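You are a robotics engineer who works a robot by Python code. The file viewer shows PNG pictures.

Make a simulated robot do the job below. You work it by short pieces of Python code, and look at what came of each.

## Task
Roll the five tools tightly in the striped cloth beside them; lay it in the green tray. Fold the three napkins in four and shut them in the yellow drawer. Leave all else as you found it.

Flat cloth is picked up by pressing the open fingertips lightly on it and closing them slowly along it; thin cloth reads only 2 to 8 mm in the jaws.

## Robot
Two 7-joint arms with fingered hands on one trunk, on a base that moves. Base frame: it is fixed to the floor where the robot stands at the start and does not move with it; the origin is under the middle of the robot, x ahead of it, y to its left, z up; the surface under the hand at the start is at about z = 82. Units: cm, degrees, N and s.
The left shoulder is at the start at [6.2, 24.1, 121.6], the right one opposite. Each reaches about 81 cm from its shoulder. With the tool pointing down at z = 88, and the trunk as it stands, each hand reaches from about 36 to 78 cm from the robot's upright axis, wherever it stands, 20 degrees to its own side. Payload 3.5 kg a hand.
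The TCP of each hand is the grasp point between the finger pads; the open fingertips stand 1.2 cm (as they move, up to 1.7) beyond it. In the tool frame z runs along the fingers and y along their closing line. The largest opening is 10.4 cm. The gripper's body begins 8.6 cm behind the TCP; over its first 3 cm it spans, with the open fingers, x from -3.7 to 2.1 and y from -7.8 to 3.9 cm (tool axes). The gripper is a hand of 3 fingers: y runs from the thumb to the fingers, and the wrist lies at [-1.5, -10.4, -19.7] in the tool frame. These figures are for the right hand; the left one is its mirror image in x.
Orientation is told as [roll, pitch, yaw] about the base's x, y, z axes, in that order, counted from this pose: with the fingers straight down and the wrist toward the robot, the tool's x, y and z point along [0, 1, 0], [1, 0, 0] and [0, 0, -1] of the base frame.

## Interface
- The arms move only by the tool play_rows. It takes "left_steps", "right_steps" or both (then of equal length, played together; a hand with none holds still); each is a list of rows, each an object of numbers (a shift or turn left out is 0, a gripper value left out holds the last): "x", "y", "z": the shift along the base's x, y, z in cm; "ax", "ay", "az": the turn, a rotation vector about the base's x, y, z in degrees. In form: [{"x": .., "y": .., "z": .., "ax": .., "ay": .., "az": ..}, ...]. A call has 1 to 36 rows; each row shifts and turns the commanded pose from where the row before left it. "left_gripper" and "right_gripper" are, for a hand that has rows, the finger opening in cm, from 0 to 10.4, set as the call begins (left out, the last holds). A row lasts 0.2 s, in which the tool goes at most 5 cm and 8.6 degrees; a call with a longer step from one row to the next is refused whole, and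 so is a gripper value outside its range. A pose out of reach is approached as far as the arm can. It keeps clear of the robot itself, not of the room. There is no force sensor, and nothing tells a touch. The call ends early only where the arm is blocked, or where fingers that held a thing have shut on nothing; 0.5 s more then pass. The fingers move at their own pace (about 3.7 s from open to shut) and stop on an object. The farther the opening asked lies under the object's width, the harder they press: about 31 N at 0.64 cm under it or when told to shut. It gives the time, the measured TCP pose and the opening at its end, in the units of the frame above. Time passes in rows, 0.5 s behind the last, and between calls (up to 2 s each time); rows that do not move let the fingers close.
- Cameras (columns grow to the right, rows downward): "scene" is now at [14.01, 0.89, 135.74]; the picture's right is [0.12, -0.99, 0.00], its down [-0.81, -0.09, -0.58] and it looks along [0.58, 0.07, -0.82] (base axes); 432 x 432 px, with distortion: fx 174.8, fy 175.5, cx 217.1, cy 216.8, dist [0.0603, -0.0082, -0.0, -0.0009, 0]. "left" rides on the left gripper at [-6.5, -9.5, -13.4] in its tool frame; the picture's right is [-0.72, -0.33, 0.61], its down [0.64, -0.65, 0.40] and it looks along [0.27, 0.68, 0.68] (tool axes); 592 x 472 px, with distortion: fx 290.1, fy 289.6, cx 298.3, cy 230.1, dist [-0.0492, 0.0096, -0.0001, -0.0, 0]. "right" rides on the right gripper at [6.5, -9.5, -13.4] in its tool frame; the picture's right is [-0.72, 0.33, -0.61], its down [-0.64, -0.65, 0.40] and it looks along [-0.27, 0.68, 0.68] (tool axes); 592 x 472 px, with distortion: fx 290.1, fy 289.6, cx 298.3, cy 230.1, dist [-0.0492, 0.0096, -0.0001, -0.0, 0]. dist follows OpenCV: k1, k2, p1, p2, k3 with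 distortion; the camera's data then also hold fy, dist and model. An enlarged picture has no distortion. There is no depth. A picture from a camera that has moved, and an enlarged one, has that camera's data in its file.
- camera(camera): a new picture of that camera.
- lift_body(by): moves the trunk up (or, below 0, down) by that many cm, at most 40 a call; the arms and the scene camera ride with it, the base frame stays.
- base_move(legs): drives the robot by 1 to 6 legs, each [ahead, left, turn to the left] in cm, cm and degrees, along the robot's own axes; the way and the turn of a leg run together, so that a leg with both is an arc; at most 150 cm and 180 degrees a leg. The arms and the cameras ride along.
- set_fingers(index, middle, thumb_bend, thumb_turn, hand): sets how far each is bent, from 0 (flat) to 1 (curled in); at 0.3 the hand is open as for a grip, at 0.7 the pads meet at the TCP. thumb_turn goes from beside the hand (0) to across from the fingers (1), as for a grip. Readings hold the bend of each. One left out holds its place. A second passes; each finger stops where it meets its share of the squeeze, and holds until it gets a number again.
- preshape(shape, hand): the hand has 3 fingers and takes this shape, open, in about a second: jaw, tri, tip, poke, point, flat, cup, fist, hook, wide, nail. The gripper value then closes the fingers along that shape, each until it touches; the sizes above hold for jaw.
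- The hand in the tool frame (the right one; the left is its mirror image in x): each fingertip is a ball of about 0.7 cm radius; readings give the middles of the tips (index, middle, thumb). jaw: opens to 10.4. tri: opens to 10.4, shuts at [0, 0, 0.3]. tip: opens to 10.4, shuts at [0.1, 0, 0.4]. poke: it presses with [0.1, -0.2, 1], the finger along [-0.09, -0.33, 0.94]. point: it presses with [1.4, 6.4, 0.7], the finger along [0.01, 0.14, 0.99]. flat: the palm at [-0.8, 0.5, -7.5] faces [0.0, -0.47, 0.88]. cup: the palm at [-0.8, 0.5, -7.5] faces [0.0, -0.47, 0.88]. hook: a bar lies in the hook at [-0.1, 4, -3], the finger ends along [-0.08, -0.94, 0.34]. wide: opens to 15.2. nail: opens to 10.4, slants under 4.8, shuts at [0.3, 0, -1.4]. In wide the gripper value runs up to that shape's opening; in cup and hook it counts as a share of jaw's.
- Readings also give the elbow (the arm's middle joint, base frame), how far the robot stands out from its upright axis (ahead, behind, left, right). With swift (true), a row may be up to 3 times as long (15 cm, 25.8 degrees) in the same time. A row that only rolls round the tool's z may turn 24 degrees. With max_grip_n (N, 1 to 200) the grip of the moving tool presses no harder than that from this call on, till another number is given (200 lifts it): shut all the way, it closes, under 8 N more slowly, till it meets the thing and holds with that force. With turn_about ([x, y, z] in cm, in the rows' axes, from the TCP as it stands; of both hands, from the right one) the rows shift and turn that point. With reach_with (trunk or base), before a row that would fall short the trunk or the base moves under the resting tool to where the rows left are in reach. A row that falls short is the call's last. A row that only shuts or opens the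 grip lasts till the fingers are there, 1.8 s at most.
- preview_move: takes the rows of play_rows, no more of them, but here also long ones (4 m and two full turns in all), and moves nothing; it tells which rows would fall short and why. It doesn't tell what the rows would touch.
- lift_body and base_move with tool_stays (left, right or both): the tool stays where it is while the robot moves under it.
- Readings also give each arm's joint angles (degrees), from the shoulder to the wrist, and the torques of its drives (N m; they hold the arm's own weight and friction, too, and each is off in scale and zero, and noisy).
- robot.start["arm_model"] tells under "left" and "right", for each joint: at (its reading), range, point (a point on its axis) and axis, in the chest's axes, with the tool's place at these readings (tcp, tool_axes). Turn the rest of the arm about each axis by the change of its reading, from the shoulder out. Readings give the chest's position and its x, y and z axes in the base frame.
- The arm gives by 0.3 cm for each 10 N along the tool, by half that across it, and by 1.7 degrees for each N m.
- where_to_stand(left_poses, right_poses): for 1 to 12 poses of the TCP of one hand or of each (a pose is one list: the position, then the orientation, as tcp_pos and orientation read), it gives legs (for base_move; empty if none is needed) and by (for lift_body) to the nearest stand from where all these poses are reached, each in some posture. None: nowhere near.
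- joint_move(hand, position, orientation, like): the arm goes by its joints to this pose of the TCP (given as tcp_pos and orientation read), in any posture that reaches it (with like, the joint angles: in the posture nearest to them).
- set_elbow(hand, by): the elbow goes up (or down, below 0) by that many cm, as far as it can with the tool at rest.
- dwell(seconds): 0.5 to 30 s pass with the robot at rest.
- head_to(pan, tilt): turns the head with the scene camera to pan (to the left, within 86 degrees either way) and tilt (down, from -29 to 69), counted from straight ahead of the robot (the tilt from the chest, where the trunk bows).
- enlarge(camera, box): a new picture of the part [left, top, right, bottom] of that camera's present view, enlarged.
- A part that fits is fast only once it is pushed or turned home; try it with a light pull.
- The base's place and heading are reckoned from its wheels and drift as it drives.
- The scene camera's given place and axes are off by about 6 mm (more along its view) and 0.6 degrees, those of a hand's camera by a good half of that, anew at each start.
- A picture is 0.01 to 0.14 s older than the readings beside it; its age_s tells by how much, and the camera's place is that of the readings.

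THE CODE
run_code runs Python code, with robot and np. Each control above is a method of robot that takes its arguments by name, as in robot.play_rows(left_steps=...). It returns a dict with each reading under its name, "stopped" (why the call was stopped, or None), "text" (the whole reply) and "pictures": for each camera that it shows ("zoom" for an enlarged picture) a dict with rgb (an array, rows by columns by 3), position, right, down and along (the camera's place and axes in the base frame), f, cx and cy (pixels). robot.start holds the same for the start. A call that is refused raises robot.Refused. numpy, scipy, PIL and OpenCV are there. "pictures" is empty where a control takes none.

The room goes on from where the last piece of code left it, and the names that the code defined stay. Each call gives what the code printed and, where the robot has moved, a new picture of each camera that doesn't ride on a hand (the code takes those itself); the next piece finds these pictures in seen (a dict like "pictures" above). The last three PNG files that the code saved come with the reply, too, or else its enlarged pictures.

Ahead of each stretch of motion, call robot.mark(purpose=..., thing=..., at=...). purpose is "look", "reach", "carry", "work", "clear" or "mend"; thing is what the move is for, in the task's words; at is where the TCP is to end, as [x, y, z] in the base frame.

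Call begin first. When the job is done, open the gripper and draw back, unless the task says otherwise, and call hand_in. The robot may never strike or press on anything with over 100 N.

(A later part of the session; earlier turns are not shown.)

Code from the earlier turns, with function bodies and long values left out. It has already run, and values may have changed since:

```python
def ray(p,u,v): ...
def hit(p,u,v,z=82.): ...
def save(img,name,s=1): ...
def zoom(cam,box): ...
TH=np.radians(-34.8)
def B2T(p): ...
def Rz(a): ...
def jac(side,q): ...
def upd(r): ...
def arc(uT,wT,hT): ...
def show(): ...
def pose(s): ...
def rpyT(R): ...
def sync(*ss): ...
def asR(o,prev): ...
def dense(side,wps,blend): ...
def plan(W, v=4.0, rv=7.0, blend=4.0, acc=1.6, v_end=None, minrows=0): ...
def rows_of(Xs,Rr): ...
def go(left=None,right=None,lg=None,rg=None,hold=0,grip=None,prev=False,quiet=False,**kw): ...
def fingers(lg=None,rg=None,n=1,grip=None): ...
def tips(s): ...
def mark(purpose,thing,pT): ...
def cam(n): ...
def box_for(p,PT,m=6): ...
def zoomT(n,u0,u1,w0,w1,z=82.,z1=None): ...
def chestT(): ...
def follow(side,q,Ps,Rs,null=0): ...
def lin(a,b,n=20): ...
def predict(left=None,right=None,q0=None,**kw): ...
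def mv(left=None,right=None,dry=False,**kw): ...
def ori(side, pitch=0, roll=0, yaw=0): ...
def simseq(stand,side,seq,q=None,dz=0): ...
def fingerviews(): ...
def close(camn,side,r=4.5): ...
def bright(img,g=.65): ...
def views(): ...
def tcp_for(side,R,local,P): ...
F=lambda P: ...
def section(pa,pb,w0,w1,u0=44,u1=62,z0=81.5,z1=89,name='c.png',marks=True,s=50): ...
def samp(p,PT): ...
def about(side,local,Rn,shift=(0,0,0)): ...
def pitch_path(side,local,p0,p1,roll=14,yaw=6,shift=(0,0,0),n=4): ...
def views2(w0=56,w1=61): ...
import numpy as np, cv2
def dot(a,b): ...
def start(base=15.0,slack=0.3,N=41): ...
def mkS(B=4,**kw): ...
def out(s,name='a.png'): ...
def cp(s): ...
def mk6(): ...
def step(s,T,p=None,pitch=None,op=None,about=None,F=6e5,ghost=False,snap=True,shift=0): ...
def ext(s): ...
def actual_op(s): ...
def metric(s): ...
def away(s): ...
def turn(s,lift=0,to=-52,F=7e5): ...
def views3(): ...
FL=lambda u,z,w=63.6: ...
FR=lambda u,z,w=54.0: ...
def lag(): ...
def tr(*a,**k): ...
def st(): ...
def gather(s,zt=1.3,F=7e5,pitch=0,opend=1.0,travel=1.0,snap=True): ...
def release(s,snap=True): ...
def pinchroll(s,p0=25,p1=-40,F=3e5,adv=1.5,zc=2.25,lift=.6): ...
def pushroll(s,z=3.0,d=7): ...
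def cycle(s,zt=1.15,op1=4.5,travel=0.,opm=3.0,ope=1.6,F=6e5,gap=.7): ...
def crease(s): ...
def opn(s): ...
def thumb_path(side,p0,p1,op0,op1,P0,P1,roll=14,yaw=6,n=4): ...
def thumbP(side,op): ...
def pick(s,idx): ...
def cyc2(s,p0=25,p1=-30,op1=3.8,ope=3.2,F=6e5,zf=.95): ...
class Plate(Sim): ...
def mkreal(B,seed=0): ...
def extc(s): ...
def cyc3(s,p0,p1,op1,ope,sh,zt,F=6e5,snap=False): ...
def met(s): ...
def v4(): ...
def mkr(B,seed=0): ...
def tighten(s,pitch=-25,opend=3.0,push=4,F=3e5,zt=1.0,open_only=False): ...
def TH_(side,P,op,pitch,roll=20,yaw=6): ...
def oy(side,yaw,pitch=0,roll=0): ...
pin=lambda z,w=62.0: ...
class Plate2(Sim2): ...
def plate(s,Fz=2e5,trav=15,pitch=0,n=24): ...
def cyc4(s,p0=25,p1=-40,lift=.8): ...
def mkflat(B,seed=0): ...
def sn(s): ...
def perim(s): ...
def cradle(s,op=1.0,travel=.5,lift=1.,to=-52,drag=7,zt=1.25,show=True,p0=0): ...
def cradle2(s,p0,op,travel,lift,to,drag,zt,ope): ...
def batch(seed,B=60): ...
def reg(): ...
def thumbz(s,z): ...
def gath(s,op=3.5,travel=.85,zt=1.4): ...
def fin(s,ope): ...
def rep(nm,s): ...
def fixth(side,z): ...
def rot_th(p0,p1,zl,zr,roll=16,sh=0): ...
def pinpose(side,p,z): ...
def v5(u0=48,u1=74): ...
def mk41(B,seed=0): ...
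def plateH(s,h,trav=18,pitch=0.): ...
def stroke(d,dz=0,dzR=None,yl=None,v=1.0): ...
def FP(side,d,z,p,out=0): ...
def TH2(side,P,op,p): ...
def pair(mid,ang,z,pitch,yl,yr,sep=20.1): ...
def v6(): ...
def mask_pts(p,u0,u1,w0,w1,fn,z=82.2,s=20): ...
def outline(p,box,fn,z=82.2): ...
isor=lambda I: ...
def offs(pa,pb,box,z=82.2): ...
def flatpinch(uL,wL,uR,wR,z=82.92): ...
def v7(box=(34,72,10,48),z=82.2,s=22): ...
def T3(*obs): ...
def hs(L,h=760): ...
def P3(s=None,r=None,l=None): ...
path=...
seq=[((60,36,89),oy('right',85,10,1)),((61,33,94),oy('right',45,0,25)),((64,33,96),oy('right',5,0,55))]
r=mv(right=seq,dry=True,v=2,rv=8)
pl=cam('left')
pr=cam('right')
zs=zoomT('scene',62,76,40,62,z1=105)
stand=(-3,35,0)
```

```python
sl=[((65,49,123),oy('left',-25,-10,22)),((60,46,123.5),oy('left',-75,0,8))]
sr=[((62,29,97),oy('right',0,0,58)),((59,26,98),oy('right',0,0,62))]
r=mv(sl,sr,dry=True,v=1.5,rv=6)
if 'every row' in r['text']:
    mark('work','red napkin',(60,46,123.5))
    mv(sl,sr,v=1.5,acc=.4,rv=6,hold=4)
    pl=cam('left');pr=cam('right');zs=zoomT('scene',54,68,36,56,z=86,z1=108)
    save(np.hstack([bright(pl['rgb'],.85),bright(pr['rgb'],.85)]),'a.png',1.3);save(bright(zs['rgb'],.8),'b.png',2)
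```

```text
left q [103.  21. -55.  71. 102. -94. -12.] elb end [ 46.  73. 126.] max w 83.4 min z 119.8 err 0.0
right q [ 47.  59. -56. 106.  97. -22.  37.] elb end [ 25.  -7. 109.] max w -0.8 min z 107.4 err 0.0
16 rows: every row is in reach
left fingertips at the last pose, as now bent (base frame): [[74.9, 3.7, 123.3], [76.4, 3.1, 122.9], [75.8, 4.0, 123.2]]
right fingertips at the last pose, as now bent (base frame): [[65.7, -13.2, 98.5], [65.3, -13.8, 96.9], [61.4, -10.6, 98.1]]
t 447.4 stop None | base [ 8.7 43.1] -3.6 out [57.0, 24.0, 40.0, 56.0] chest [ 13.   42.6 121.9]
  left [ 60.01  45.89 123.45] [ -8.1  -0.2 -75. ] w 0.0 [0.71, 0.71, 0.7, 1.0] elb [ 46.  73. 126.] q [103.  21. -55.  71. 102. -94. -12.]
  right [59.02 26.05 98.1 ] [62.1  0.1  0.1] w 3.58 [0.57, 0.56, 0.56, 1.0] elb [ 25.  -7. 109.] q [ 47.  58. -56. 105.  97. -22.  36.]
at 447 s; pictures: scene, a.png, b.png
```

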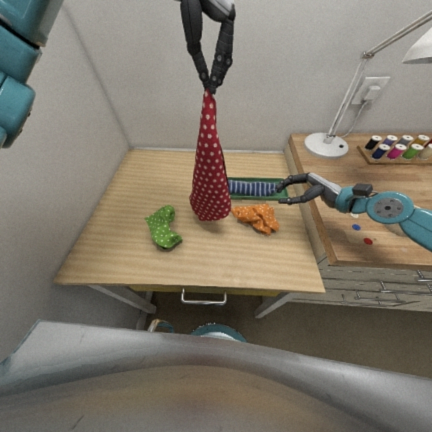

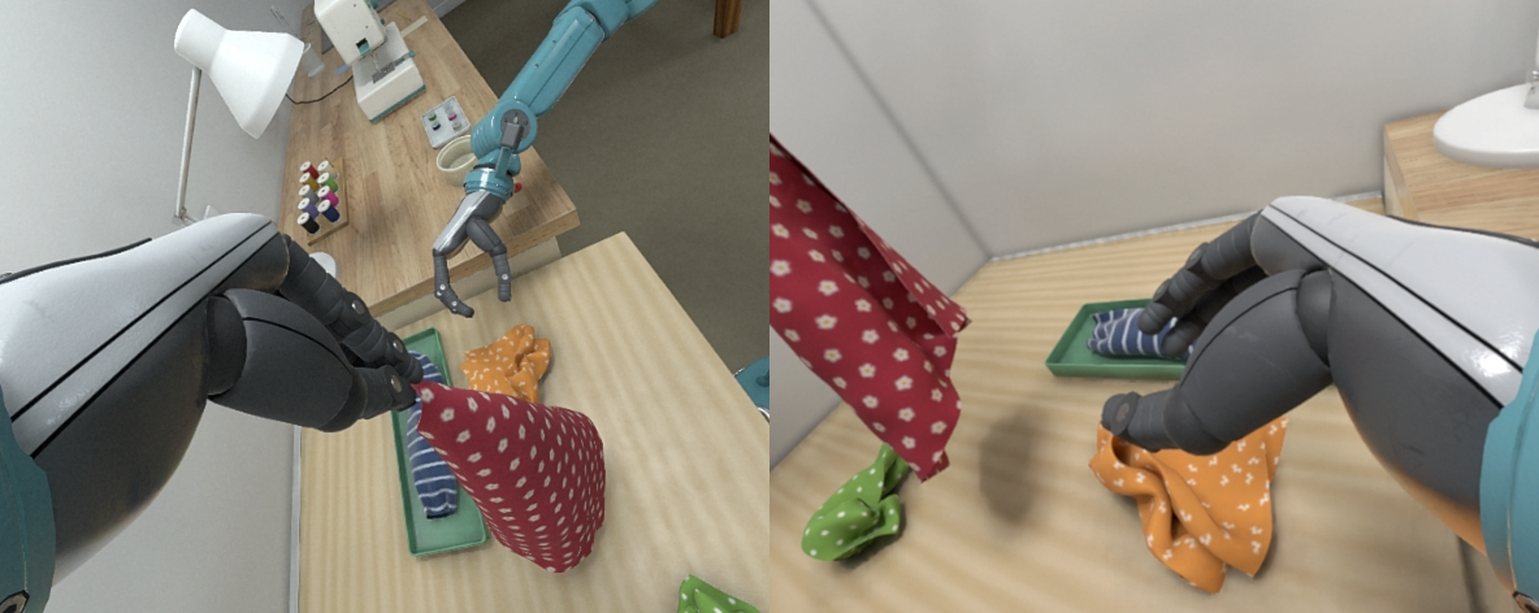

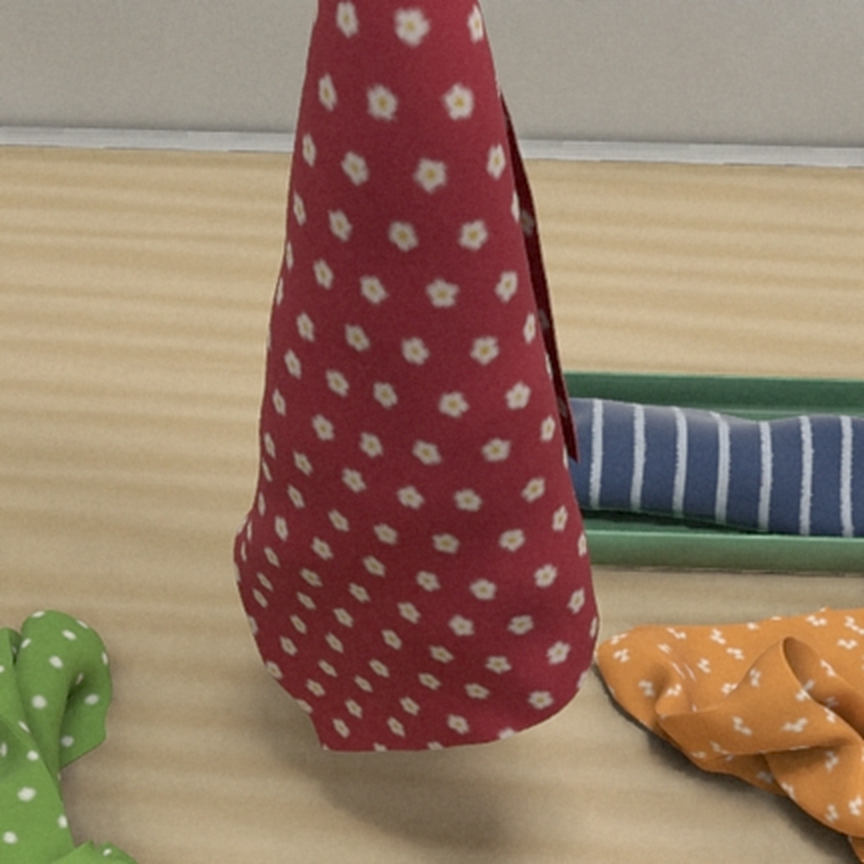

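```python
zr=zoom('right',[20,130,220,330]);zs=zoomT('scene',57,66,38,46,z=92,z1=104)
save(hs([zs,zr],800),'a.png',1)
```

```text
at 447 s; pictures: a.png
```

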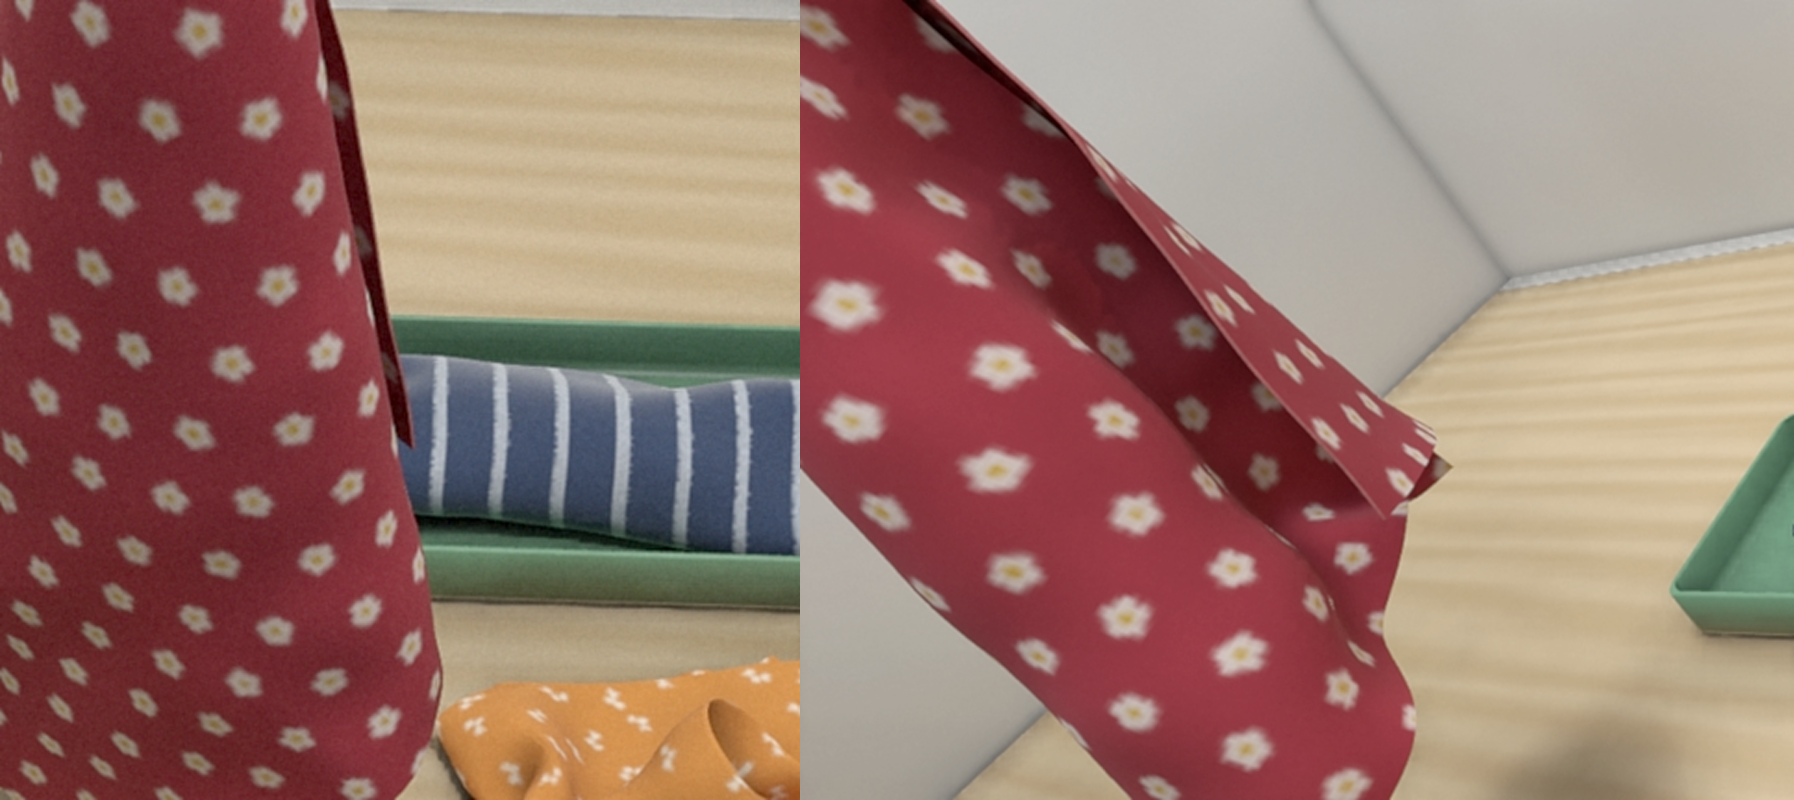

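```python
def PT(s,r,h=800):
    return T3((zs,s[0]*432/h,s[1]*432/h),(zr,(r[0]-h)*476/h,r[1]*476/h))
print('tip',PT((412,447),(1385,518)))
print('fl edge',PT((392,370),(1325,433)),PT((366,245),(1218,303)),PT((338,98),(1103,160)))
print('near wing fl',PT((368,398),(1113,420)),PT((385,528),(1232,567)),PT((342,252),(962,268)),PT((418,565),(1315,600)),PT((410,648),(1341,690)))
o=B2T(zr['position']);print('cam',o.round(1))
for nm,q in {'tip2':(1452,467),'wingbend':(1437,440),'f':(1400,481),'f2':(1353,556)}.items():
    d=Rz(-np.degrees(TH))@ray(zr,(q[0]-800)*476/800,q[1]*476/800);print(nm,d.round(3),[(o+d*t).round(1) for t in(26,29,32)])
```

```text
tip (array([60.1, 41.7, 98.9]), array([0.26, 0.26]))
fl edge (array([ 60.6,  42.2, 100.9]), array([0.35, 0.35])) (array([ 61.1,  42.9, 104.1]), array([0.39, 0.39])) (array([ 61.7,  43.6, 107.4]), array([0.35, 0.35]))
near wing fl (array([ 57.7,  42.7, 103.3]), array([0.77, 0.77])) (array([57.1, 42.3, 99.9]), array([0.7, 0.7])) (array([ 58.1,  43.3, 106.8]), array([0.69, 0.69])) (array([57.4, 41.5, 98.5]), array([0.75, 0.75])) (array([56.5, 41.6, 96.6]), array([0.75, 0.75]))
cam [ 49.5  17.3 110.1]
tip2 [ 0.428  0.818 -0.383] [array([ 60.7,  38.6, 100.1]), array([61.9, 41.1, 99. ]), array([63.2, 43.5, 97.9])]
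wingbend [ 0.437  0.824 -0.361] [array([ 60.9,  38.8, 100.7]), array([62.2, 41.2, 99.6]), array([63.5, 43.7, 98.6])]
f [ 0.399  0.839 -0.37 ] [array([ 59.9,  39.1, 100.5]), array([61.1, 41.7, 99.4]), array([62.3, 44.2, 98.3])]
f2 [ 0.34   0.855 -0.392] [array([58.4, 39.6, 99.9]), array([59.4, 42.1, 98.7]), array([60.4, 44.7, 97.6])]
at 447 s; pictures: none, as the robot has not moved
```

```python
RA=oy('right',-30,0,70)
sl=[((60,46,123.5),oy('left',-50,0,8))]
sr=[((59,36,100.5),RA)]
r=mv(sl,sr,dry=True,v=1.3,rv=4)
if 'every row' in r['text']:
    mark('reach','red napkin',(62,42,99.5))
    mv(sl,sr,v=1.3,acc=.4,rv=4,hold=6,rg=3)
    zr=zoomT('right',57,66,37,46,z=95,z1=105);zs=zoomT('scene',57,66,36,46,z=92,z1=104)
    save(hs([zs,zr],800),'a.png',1);print(tips('right').round(1))
```

```text
left q [104.  27. -58.  86.  91. -87.  18.] elb end [ 45.  76. 127.] max w 76.2 min z 126.2 err 0.0
right q [ 19.  24. -35. 125.  -0. -50. 106.] elb end [21.  7. 95.] max w 7.5 min z 94.6 err 0.0
9 rows: every row is in reach
left fingertips at the last pose, as now bent (base frame): [[74.8, 3.5, 123.3], [76.5, 3.6, 122.9], [75.6, 4.1, 123.2]]
right fingertips at the last pose, as now bent (base frame): [[70.6, -6.1, 101.0], [70.1, -6.3, 99.4], [68.3, -1.7, 100.6]]
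t 450.9 stop None | base [ 8.7 43.1] -3.6 out [56.0, 24.0, 43.0, 42.0] chest [ 13.   42.6 121.8]
  left [ 60.05  45.9  123.49] [ -8.   -0.2 -50.2] w 0.0 [0.71, 0.71, 0.7, 1.0] elb [ 45.  76. 126.] q [104.  26. -58.  86.  91. -88.  17.]
  right [ 59.01  36.03 100.57] [ 70.3   0.2 -29.7] w 3.14 [0.59, 0.59, 0.58, 1.0] elb [22.  7. 95.] q [ 20.  24. -36. 126.   0. -50. 107.]
[[ 61.2  35.5 101. ]
 [ 60.9  35.   99.4]
 [ 57.1  37.4 100.4]]
at 451 s; pictures: scene, a.png
```

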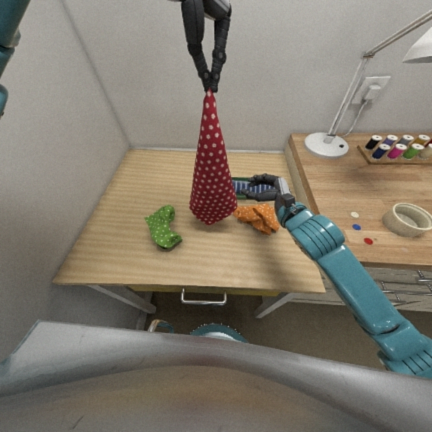

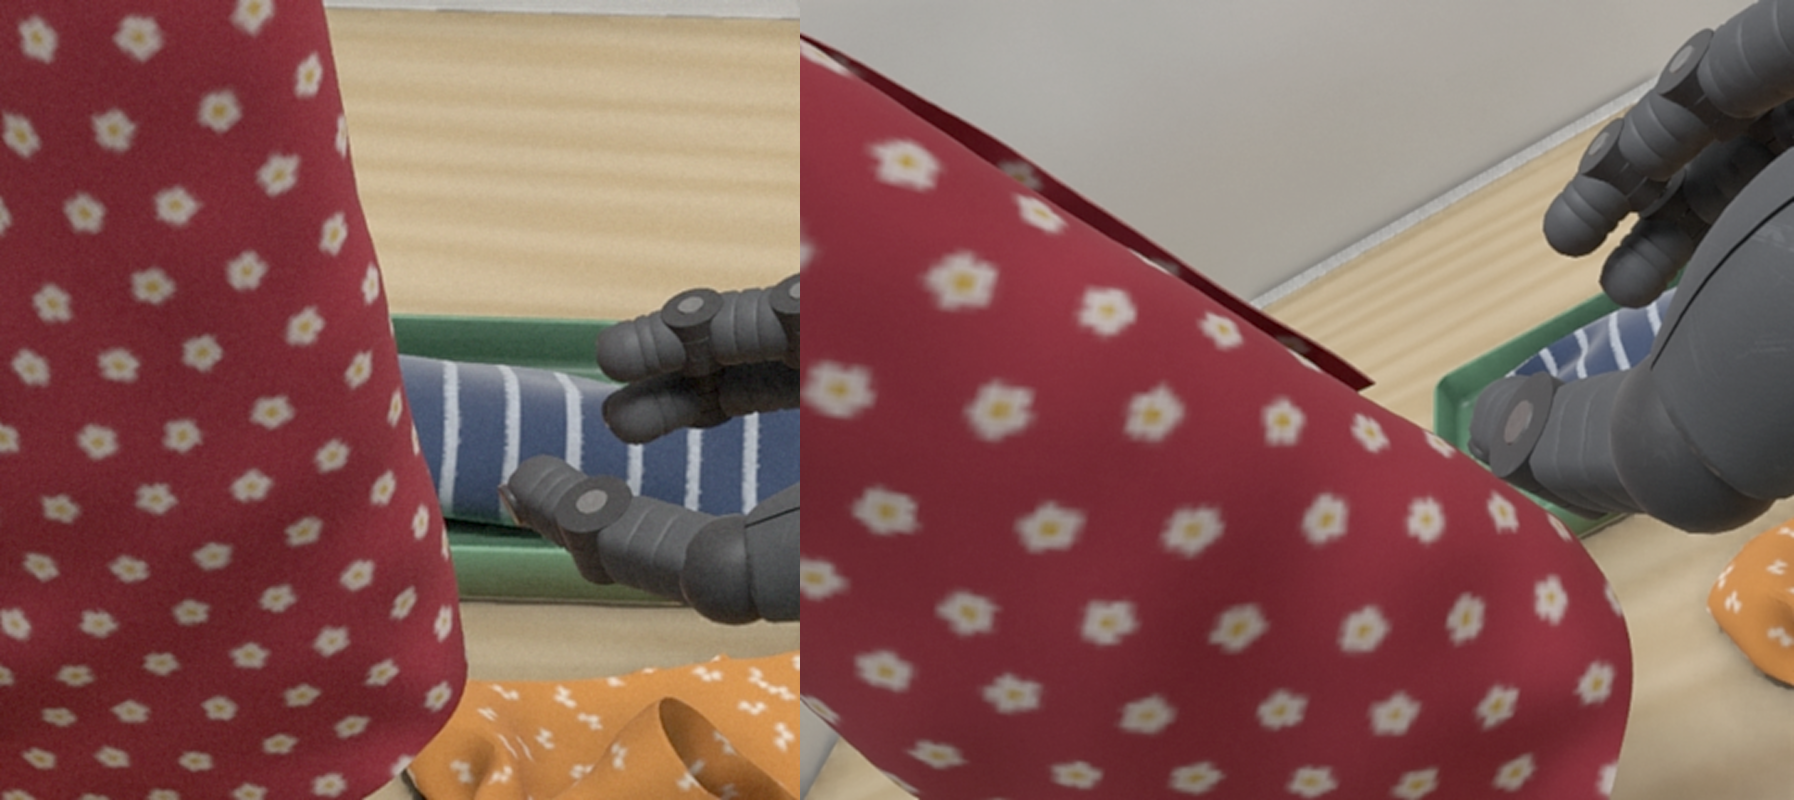

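```python
def rayz(p,x,y,z): return B2T(hit(p,x,y,z)).round(1)
k=476/800
print('tip',[rayz(zr,(1376-800)*k,383*k,z) for z in(98.4,98.9,99.4)],'cam',B2T(zr['position']).round(1))
for s,r_ in [((395,405),(1282,420)),((383,488),(1325,518)),((420,522),(1427,518)),((358,368),(1152,412)),((371,283),(1107,310)),((443,622),(1549,597)),((403,603),(1466,618)),((416,440),(1369,433))]:
    print(PT(s,r_))
print('thumb',PT((540,485),(1505,425)),'index',PT((625,352),(1572,225)))
```

```text
tip [array([63.5, 42.6, 98.4]), array([62.8, 42.2, 98.9]), array([62.1, 41.8, 99.4])] cam [ 45.6  31.8 111.2]
(array([ 57.6,  41. , 102.5]), array([0.26, 0.26]))
(array([ 56.8,  41.2, 100.8]), array([0.23, 0.23]))
(array([57.5, 40.3, 99. ]), array([0.23, 0.23]))
(array([ 56.7,  41.9, 104.4]), array([0.28, 0.28]))
(array([ 57.5,  41.7, 106. ]), array([0.29, 0.29]))
(array([57.4, 39.5, 95.6]), array([0.19, 0.19]))
(array([56.6, 40.6, 97.2]), array([0.17, 0.17]))
(array([ 58.3,  40.5, 100.8]), array([0.26, 0.26]))
thumb (array([ 57.4,  37.7, 100.4]), array([0.18, 0.18])) index (array([ 61.3,  35.6, 101. ]), array([0.3, 0.3]))
at 451 s; pictures: none, as the robot has not moved
```

```python
RA=oy('right',-12,0,68)
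mv(None,[((62.4,38.3,100.8),RA),((63.1,41.8,100.6),RA)],v=1.1,acc=.35,rv=5,hold=3,rg=2.6,quiet=True)
zr=zoomT('right',59,66,39,46,z=97,z1=104);zs=zoomT('scene',57,66,36,46,z=94,z1=104);zl=zoomT('left',57,68,36,48,z=96,z1=104)
save(hs([zs,zr],800),'a.png',1);save(hs([zl],600),'b.png',1);print(tips('right').round(1))
```

```text
[[ 65.1  42.  101.1]
 [ 65.   41.4  99.5]
 [ 61.1  42.6 100.5]]
at 454 s; pictures: scene, a.png, b.png
```

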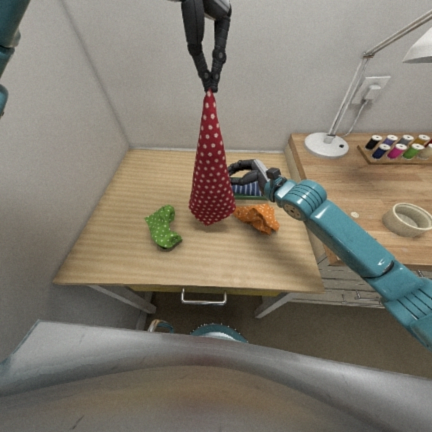

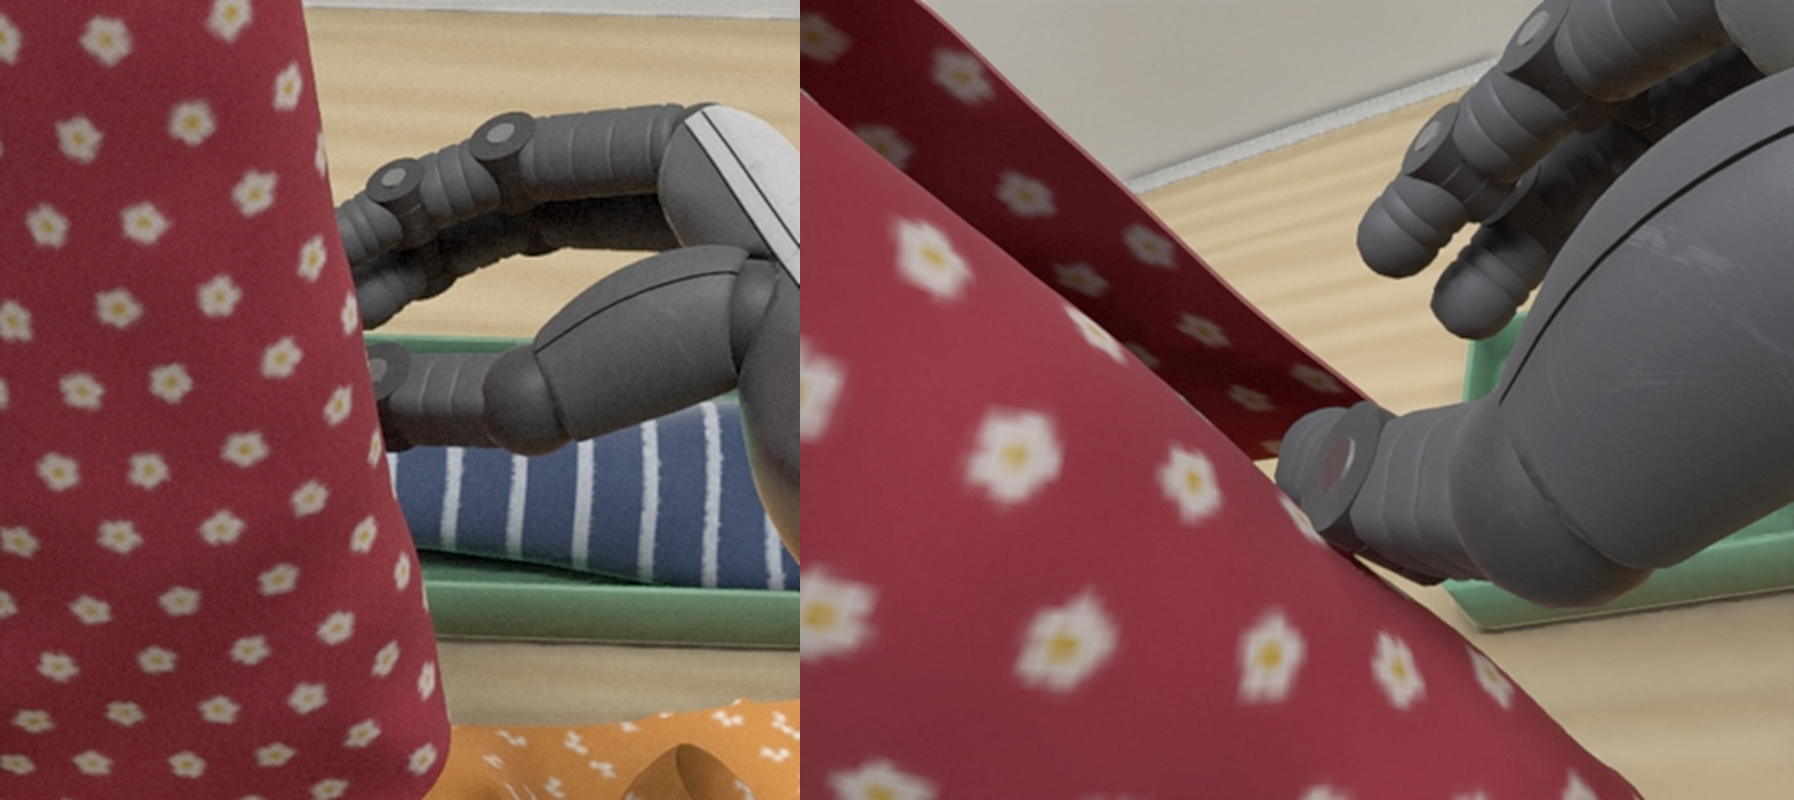

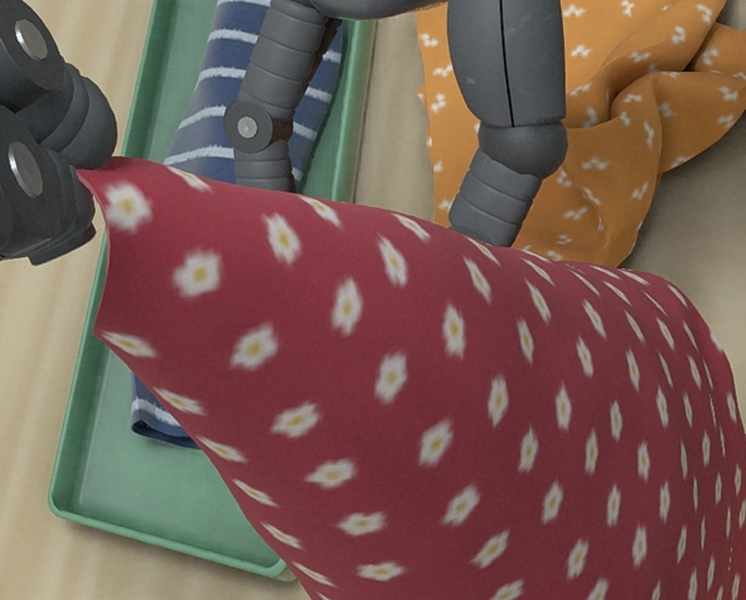

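```python
print('corner',[rayz(zr,(1425-800)*k,440*k,z) for z in(98.4,98.9,99.4)],'cam',B2T(zr['position']).round(1))
print('fl1',[rayz(zr,(1320-800)*k,380*k,z) for z in(100.3,100.9,101.4)])
print('fl2',[rayz(zr,(1150-800)*k,245*k,z) for z in(103.5,104.1,104.6)])
print('lower edge',[rayz(zr,(1262-800)*k,459*k,z) for z in(98.0,98.6,99.2)])
```

```text
corner [array([63.5, 42.7, 98.4]), array([63.1, 42.4, 98.9]), array([62.6, 42. , 99.4])] cam [ 51.7  34.  111.7]
fl1 [array([ 63.5,  43.7, 100.3]), array([ 62.9,  43.2, 100.9]), array([ 62.3,  42.7, 101.4])]
fl2 [array([ 63.9,  45.1, 103.5]), array([ 63. ,  44.3, 104.1]), array([ 62.3,  43.6, 104.6])]
lower edge [array([64.1, 46.4, 98. ]), array([63.6, 45.9, 98.6]), array([63. , 45.4, 99.2])]
at 454 s; pictures: none, as the robot has not moved
```

```python
mv(None,[((63.4,43.45,100.1),oy('right',-6,0,68))],v=.8,acc=.3,rv=3,hold=1,quiet=True)
za=zoomT('right',60,66,40,47,z=97,z1=104)
fingers(rg=0,n=7,grip=10);st()
zr=zoomT('right',60,66,40,47,z=97,z1=104)
save(hs([za,zr],700),'a.png',1)
```

```text
0.0 0.0 [-0.01, 0.09] [[59.51, 123.37], [60.87, 122.98], [59.79, 123.13]] [[63.64, 100.57], [63.36, 99.08], [62.73, 100.0]] None
at 459 s; pictures: scene, a.png
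```

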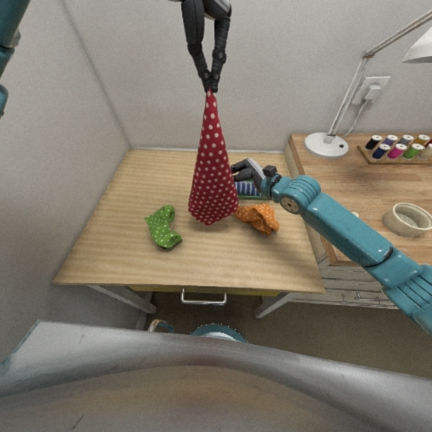

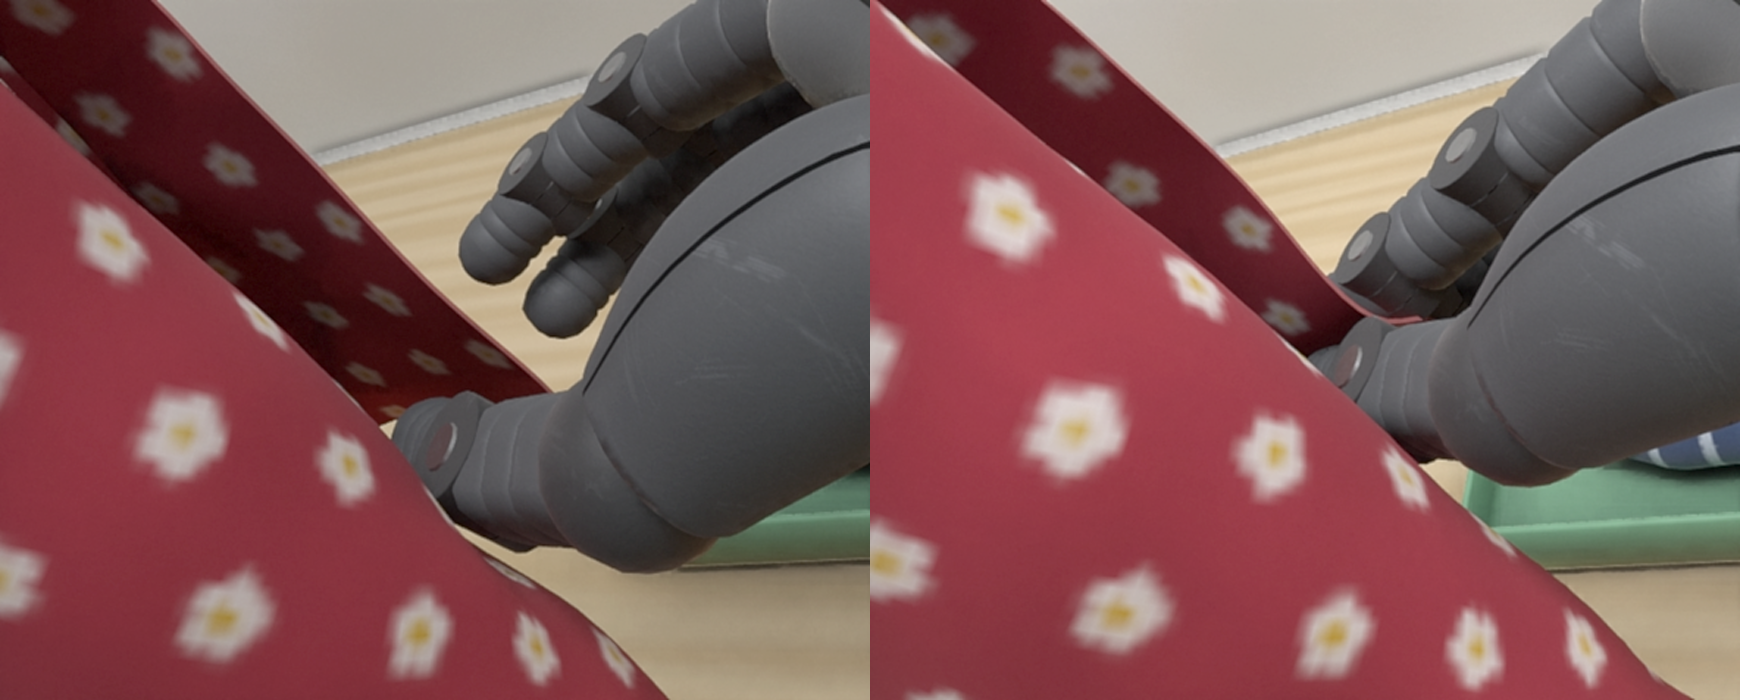

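```python
sl=[((59.5,46.5,123),oy('left',-65,0,6)),((57.5,48,121.5),oy('left',-90,0,4)),((55.5,49,117.5),oy('left',-110,0,0)),((54,49,114),oy('left',-125,0,0))]
sr=[((64,38,102.5),oy('right',-4,0,62)),((63,32,105.8),oy('right',0,0,50)),((60.5,27.5,110),oy('right',6,0,38)),((58.5,25.9,114),oy('right',10,0,28))]
for a,b in zip(sl,sr): print(np.linalg.norm(np.subtract(a[0],b[0])).round(1),end=' ')
r=mv(sl,sr,dry=True,v=1.4,rv=5)
if 'every row' in r['text']:
    mark('work','red napkin',(58.5,25.9,114))
    mv(sl,sr,v=1.4,acc=.4,rv=5,hold=3)
    pl=cam('left');pr=cam('right');zs=zoomT('scene',52,62,22,52,z=86,z1=116)
    save(np.hstack([bright(pl['rgb'],.85),bright(pr['rgb'],.85)]),'a.png',1.3);save(bright(zs['rgb'],.8),'b.png',2)
```

```text
22.6 23.1 23.3 23.5 left q [  89.   23.  -52.   82.  112. -105.  -55.] elb end [ 45.  75. 119.] max w 76.1 min z 119.3 err 0.0
right q [ 85.  52. -56. 110.  83. -71.  52.] elb end [ 33.  -5. 119.] max w 5.8 min z 101.1 err 0.0
19 rows: every row is in reach
left fingertips at the last pose, as now bent (base frame): [[72.2, 10.0, 113.7], [72.7, 8.3, 113.6], [72.9, 9.4, 113.7]]
right fingertips at the last pose, as now bent (base frame): [[63.3, -11.5, 114.0], [62.6, -12.7, 113.2], [62.2, -11.6, 113.7]]
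t 463.8 stop None | base [ 8.7 43.1] -3.6 out [57.0, 24.0, 42.0, 54.0] chest [ 13.   42.6 121.8]
  left [ 54.02  48.87 113.96] [   0.     0.  -125.2] w 0.0 [0.71, 0.71, 0.7, 1.0] elb [ 45.  75. 120.] q [  90.   24.  -55.   82.  113. -103.  -55.]
  right [ 58.45  25.99 114.06] [28.2  0.4 10. ] w 0.0 [0.7, 0.71, 0.7, 1.0] elb [ 33.  -5. 119.] q [ 84.  51. -56. 110.  83. -72.  53.]
at 464 s; pictures: scene, a.png, b.png
```

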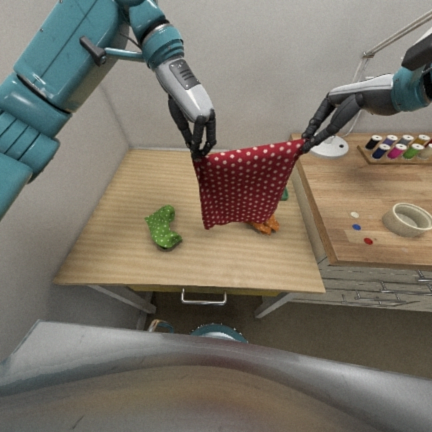

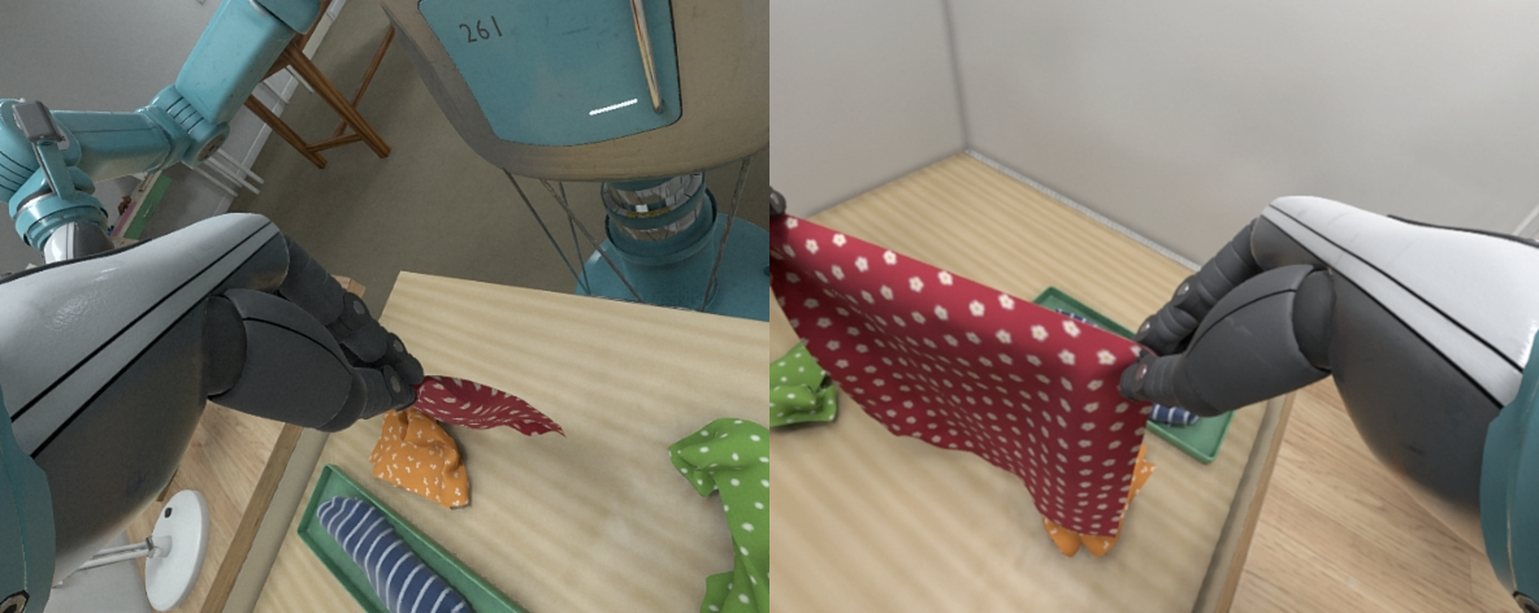

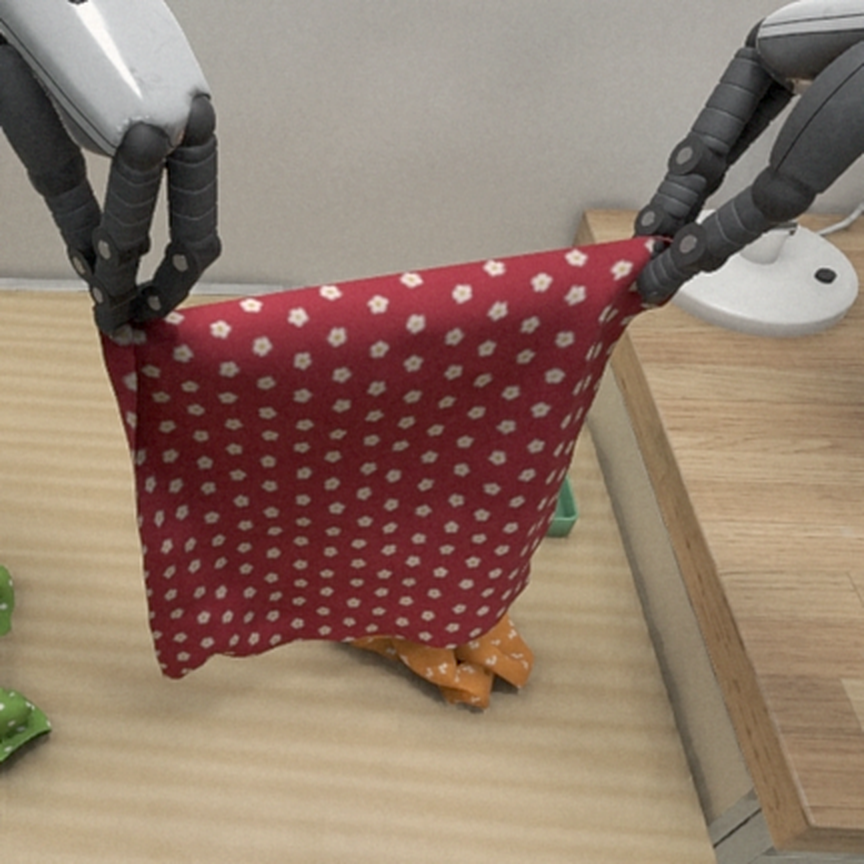

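```python
stand=(-12,36,0)
RL=oy('left',-135,0,-20);RR=oy('right',-10,0,3)
simseq(stand,'left',[((33,46,108),RL),((44,46,105),RL),((53,46,95),RL),((39.5,46,84),RL),((45,40,92),oy('left',-90)),((41,34,83),oy('left',-90)),((41,34,99),oy('left',-90)),((22,52,99),oy('left',-90)),((22,52,86),oy('left',-90)),((22,38,73),oy('left',-90)),((22,27,73),oy('left',-90))])
simseq(stand,'right',[((33,22,108),RR),((44,22,105),RR),((53,22,95),RR),((39.5,22,84),RR),((50,30,92),oy('right',90)),((50,34,83),oy('right',90)),((50,34,99),oy('right',90)),((31,52,99),oy('right',90)),((31,52,86),oy('right',90)),((31,38,73),oy('right',90)),((31,27,73),oy('right',90))])
print(arc(*stand))
```

```text
l [ 33  46 108] [ 76.  34. -50.  97. 109. -93. -79.] err 0.0 elbT [ 19.  75. 114.] elb robot [ 31.  39. 114.] wrist robot [ 49.  21. 127.]
   l [ 44  46 105] [  83.   20.  -54.   58.  103.  -98. -102.] err 0.0 elbT [ 23.  68. 117.] elb robot [ 35.  32. 117.] wrist robot [ 60.  21. 124.]
   l [53 46 95] [  86.    4.  -57.   17.   96.  -92. -131.] err 3.6 elbT [ 24.  60. 117.] elb robot [ 36.  24. 117.] wrist robot [ 64.  21. 115.]
   l [40. 46. 84.] [ 165.  -23.  -80.    2.   78. -102. -172.] err 89.5 elbT [  4.  46. 146.] elb robot [ 16.  10. 146.] wrist robot [ 26.   0. 171.]
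   l [45 40 92] [ 113.  -23.  -68.    2.  100.  -97. -146.] err 84.2 elbT [ 20.  46. 130.] elb robot [ 32.  10. 130.] wrist robot [ 57.   1. 137.]
   l [41 34 83] [ 102.  -23.  -76.    2.  102.  -99. -152.] err 49.6 elbT [ 21.  46. 125.] elb robot [ 33.  10. 125.] wrist robot [ 59.   0. 127.]
   l [41 34 99] [ 108.  -23.  -76.    2.  109. -103. -128.] err 48.6 elbT [ 20.  46. 127.] elb robot [ 32.  10. 127.] wrist robot [ 58.   0. 132.]
   l [22 52 99] [  71.  -23.  -99.    2.   91. -115. -172.] err 44.1 elbT [ 18.  46. 109.] elb robot [ 30.  10. 109.] wrist robot [54.  0. 98.]
   l [22 52 86] [  67.  -23.  -93.    2.   95. -113. -172.] err 45.3 elbT [ 17.  46. 108.] elb robot [ 29.  10. 108.] wrist robot [52.  0. 95.]
   l [22 38 73] [  78.  -23.  -81.    2.  105. -106. -172.] err 40.2 elbT [ 20.  46. 114.] elb robot [ 32.  10. 114.] wrist robot [ 57.   0. 105.]
   l [22 27 73] [  84.  -23.  -78.    2.  109. -104. -172.] err 42.4 elbT [ 20.  46. 116.] elb robot [ 32.  10. 116.] wrist robot [ 58.   0. 110.]
   r [ 33  22 108] [  92.   40.  -71.  129.   59. -104.   90.] err 0.0 elbT [ 19.  -6. 120.] elb robot [ 31. -42. 120.] wrist robot [ 34. -15. 128.]
   r [ 44  22 105] [ 90.  35. -75. 104.  51. -90.  75.] err 0.0 elbT [ 20.  -3. 119.] elb robot [ 32. -39. 119.] wrist robot [ 45. -15. 125.]
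   r [53 22 95] [ 83.  25. -80.  75.  45. -70.  66.] err 0.0 elbT [ 22.   2. 115.] elb robot [ 34. -34. 115.] wrist robot [ 54. -15. 115.]
   r [40. 22. 84.] [ 67.  36. -87. 105.  26. -75.  89.] err 0.0 elbT [ 17.  -4. 109.] elb robot [ 29. -40. 109.] wrist robot [ 41. -15. 104.]
   r [50 30 92] [ 86.  -2. -80.  11. 115. -75. -84.] err 0.2 elbT [ 24.  16. 116.] elb robot [ 36. -20. 116.] wrist robot [ 63. -16. 112.]
   r [50 34 83] [ 77. -10. -75.   3. 110. -66. -91.] err 2.9 elbT [ 22.  20. 112.] elb robot [ 34. -16. 112.] wrist robot [ 60. -13. 103.]
   r [50 34 99] [ 92.  -6. -72.  11. 107. -79. -77.] err 2.5 elbT [ 24.  18. 120.] elb robot [ 36. -18. 120.] wrist robot [ 63. -12. 119.]
   r [31 52 99] [ 88.  -0. -85.  79.  89. -57. -14.] err 0.0 elbT [ 24.  15. 117.] elb robot [ 36. -21. 117.] wrist robot [ 45.   6. 119.]
   r [31 52 86] [ 75.  -2. -92.  70.  84. -47. -23.] err 0.0 elbT [ 22.  16. 111.] elb robot [ 34. -20. 111.] wrist robot [ 45.   6. 106.]
   r [31 38 73] [ 62.  16. -94.  72.  88. -38. -45.] err 0.0 elbT [ 19.   6. 104.] elb robot [ 31. -30. 104.] wrist robot [45. -8. 93.]
   r [31 27 73] [ 60.  33. -91.  80.  95. -39. -58.] err 0.0 elbT [ 16.  -2. 106.] elb robot [ 28. -38. 106.] wrist robot [ 44. -19.  93.]
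[-20.49, -7.74, 3.6]
at 464 s; pictures: none, as the robot has not moved
```

```python
stand=(-4,36,0)
RL=oy('left',-130,0,-22);RR=oy('right',-10,8,3)
simseq(stand,'left',[((33,47,108),RL),((44,47,105),RL),((53,47,95),RL),((39.5,47,84),RL),((42,42,92),oy('left',-90)),((41,35,83),oy('left',-90)),((41,35,99),oy('left',-90)),((22,52,99),oy('left',-90)),((22,52,86),oy('left',-90)),((22,38,73),oy('left',-90)),((22,27,73),oy('left',-90))])
simseq(stand,'right',[((33,23,108),RR),((44,23,105),RR),((53,23,95),RR),((39.5,23,84),RR),((50,30,92),oy('right',90)),((50,35,83),oy('right',90)),((50,35,99),oy('right',90)),((31,52,99),oy('right',90)),((31,52,86),oy('right',90)),((31,38,73),oy('right',90)),((31,27,73),oy('right',90))])
print(arc(*stand))
```

```text
l [ 33  47 108] [ 70.  45. -45. 122. 109. -84. -65.] err 0.0 elbT [ 23.  80. 113.] elb robot [ 27.  44. 113.] wrist robot [ 39.  23. 127.]
   l [ 44  47 105] [ 73.  35. -50.  93. 104. -89. -83.] err 0.0 elbT [ 27.  76. 113.] elb robot [ 31.  40. 113.] wrist robot [ 50.  23. 124.]
   l [53 47 95] [  73.   22.  -55.   58.   98.  -87. -108.] err 0.0 elbT [ 29.  69. 111.] elb robot [ 33.  33. 111.] wrist robot [ 59.  23. 114.]
   l [40. 47. 84.] [ 49.  38. -57.  94.  92. -71. -99.] err 0.0 elbT [ 20.  77. 104.] elb robot [ 24.  41. 104.] wrist robot [ 46.  23. 103.]
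   l [42 42 92] [ 61.  30. -58.  96.  82. -73. -37.] err 0.0 elbT [ 25.  73. 107.] elb robot [ 29.  37. 107.] wrist robot [ 47.  16. 112.]
   l [41 35 83] [ 55.  19. -65.  85.  72. -64. -39.] err 0.0 elbT [ 25.  67. 103.] elb robot [ 29.  31. 103.] wrist robot [ 46.   9. 103.]
   l [41 35 99] [ 69.  20. -58.  97.  80. -79. -24.] err 0.0 elbT [ 29.  68. 109.] elb robot [ 33.  32. 109.] wrist robot [ 47.   9. 119.]
   l [22 52 99] [ 46.  68. -43. 144.  92. -68. -20.] err 2.7 elbT [ 12.  87. 113.] elb robot [ 16.  51. 113.] wrist robot [ 29.  27. 118.]
   l [22 52 86] [ 29.  65. -55. 137.  71. -55. -32.] err 2.5 elbT [  9.  86. 108.] elb robot [ 13.  50. 108.] wrist robot [ 28.  26. 106.]
   l [22 38 73] [ 25.  32. -68. 111.  45. -54. -28.] err 0.0 elbT [12. 74. 96.] elb robot [16. 38. 96.] wrist robot [28. 12. 93.]
   l [22 27 73] [ 27.  12. -71.  98.  36. -59. -22.] err 0.0 elbT [13. 64. 94.] elb robot [17. 28. 94.] wrist robot [27.  1. 93.]
   r [ 33  23 108] [  94.   39.  -69.  139.   74. -110.  103.] err 0.0 elbT [ 27.  -5. 122.] elb robot [ 31. -41. 122.] wrist robot [ 29. -14. 129.]
   r [ 44  23 105] [ 91.  37. -75. 116.  62. -98.  84.] err 0.0 elbT [ 28.  -4. 120.] elb robot [ 32. -40. 120.] wrist robot [ 40. -14. 126.]
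   r [53 23 95] [ 83.  31. -81.  92.  51. -80.  73.] err 0.0 elbT [ 29.  -1. 115.] elb robot [ 33. -37. 115.] wrist robot [ 49. -14. 116.]
   r [40. 23. 84.] [ 67.  39. -90. 117.  32. -82.  95.] err 0.0 elbT [ 24.  -5. 109.] elb robot [ 28. -41. 109.] wrist robot [ 36. -14. 105.]
   r [50 30 92] [ 84.  25. -87.  70. 110. -59. -55.] err 0.0 elbT [ 30.   2. 115.] elb robot [ 34. -34. 115.] wrist robot [ 56. -16. 112.]
   r [50 35 83] [ 75.  13. -89.  54. 108. -53. -62.] err 0.0 elbT [ 30.   8. 111.] elb robot [ 34. -28. 111.] wrist robot [ 56. -11. 103.]
   r [50 35 99] [ 92.  19. -87.  69. 110. -62. -46.] err 0.0 elbT [ 32.   5. 119.] elb robot [ 36. -31. 119.] wrist robot [ 56. -11. 119.]
   r [31 52 99] [ 99.   2. -97.  98.  86. -46.   8.] err 0.0 elbT [ 32.  14. 122.] elb robot [ 36. -22. 122.] wrist robot [ 37.   6. 119.]
   r [31 52 86] [  85.   -1. -108.   90.   74.  -36.    7.] err 0.0 elbT [ 32.  15. 115.] elb robot [ 36. -21. 115.] wrist robot [ 37.   6. 106.]
   r [31 38 73] [  75.   17. -121.   91.   68.  -19.   -5.] err 0.0 elbT [ 29.   5. 109.] elb robot [ 33. -31. 109.] wrist robot [37. -8. 93.]
   r [31 27 73] [  84.   31. -134.   99.   88.   -8.  -29.] err 0.0 elbT [ 28.  -2. 114.] elb robot [ 32. -38. 114.] wrist robot [ 36. -19.  93.]
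[-12.49, -7.49, 3.6]
at 464 s; pictures: none, as the robot has not moved
```

```python
mark('carry','red napkin',(35,23.6,110))
upd(robot.base_move(legs=[arc(-4,36,0)]));sync();show()
sl=[((35,47.2,110),RL)];sr=[((35,23.6,110),RR)]
r=mv(sl,sr,dry=True,v=1.4,rv=4)
if 'every row' in r['text']:
    mv(sl,sr,v=1.4,acc=.4,rv=4,hold=3)
    pl=cam('left');pr=cam('right');zs=zoomT('scene',30,42,20,52,z=82,z1=112)
    save(np.hstack([bright(pl['rgb'],.85),bright(pr['rgb'],.85)]),'a.png',1.3);save(bright(zs['rgb'],.8),'b.png',2)
```

```text
t 465.9 stop None | base [-4. 36.] 0.4 out [57.0, 24.0, 42.0, 54.0] chest [  0.3  35.7 121.8]
  left [ 40.85  44.59 114.01] [ 0.000e+00  1.000e-01 -1.215e+02] w 0.0 [0.71, 0.71, 0.7, 1.0] elb [ 31.  70. 120.] q [  90.   24.  -55.   82.  113. -103.  -55.]
  right [ 46.72  22.03 114.08] [28.1  0.3 13.7] w 0.0 [0.7, 0.71, 0.7, 1.0] elb [ 23. -10. 119.] q [ 84.  51. -56. 110.  83. -72.  53.]
left q [ 73.  43. -45. 116. 111. -88. -66.] elb end [ 24.  79. 114.] max w 79.1 min z 114.1 err 0.0
right q [  97.   37.  -69.  133.   75. -110.  100.] elb end [ 28.  -4. 123.] max w -4.3 min z 118.7 err 0.0
10 rows: every row is in reach
left fingertips at the last pose, as now bent (base frame): [[55.8, 19.2, 109.4], [56.0, 17.6, 110.0], [56.4, 18.5, 109.8]]
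right fingertips at the last pose, as now bent (base frame): [[42.8, -0.3, 109.6], [41.5, -1.2, 109.6], [41.6, -0.1, 109.7]]
t 469.3 stop None | base [-4.1 35.9] 0.4 out [46.0, 24.0, 50.0, 48.0] chest [  0.4  35.8 121.8]
  left [ 35.07  47.23 109.98] [ 2.170e+01 -1.000e-01 -1.301e+02] w 0.0 [0.71, 0.71, 0.7, 1.0] elb [ 24.  79. 114.] q [ 73.  43. -45. 116. 111. -88. -66.]
  right [ 35.04  23.68 109.97] [ 3.   8.1 -9.9] w 0.0 [0.7, 0.72, 0.7, 1.0] elb [ 28.  -5. 125.] q [ 103.   39.  -75.  133.   78. -105.  101.]
at 470 s; pictures: scene, a.png, b.png
```

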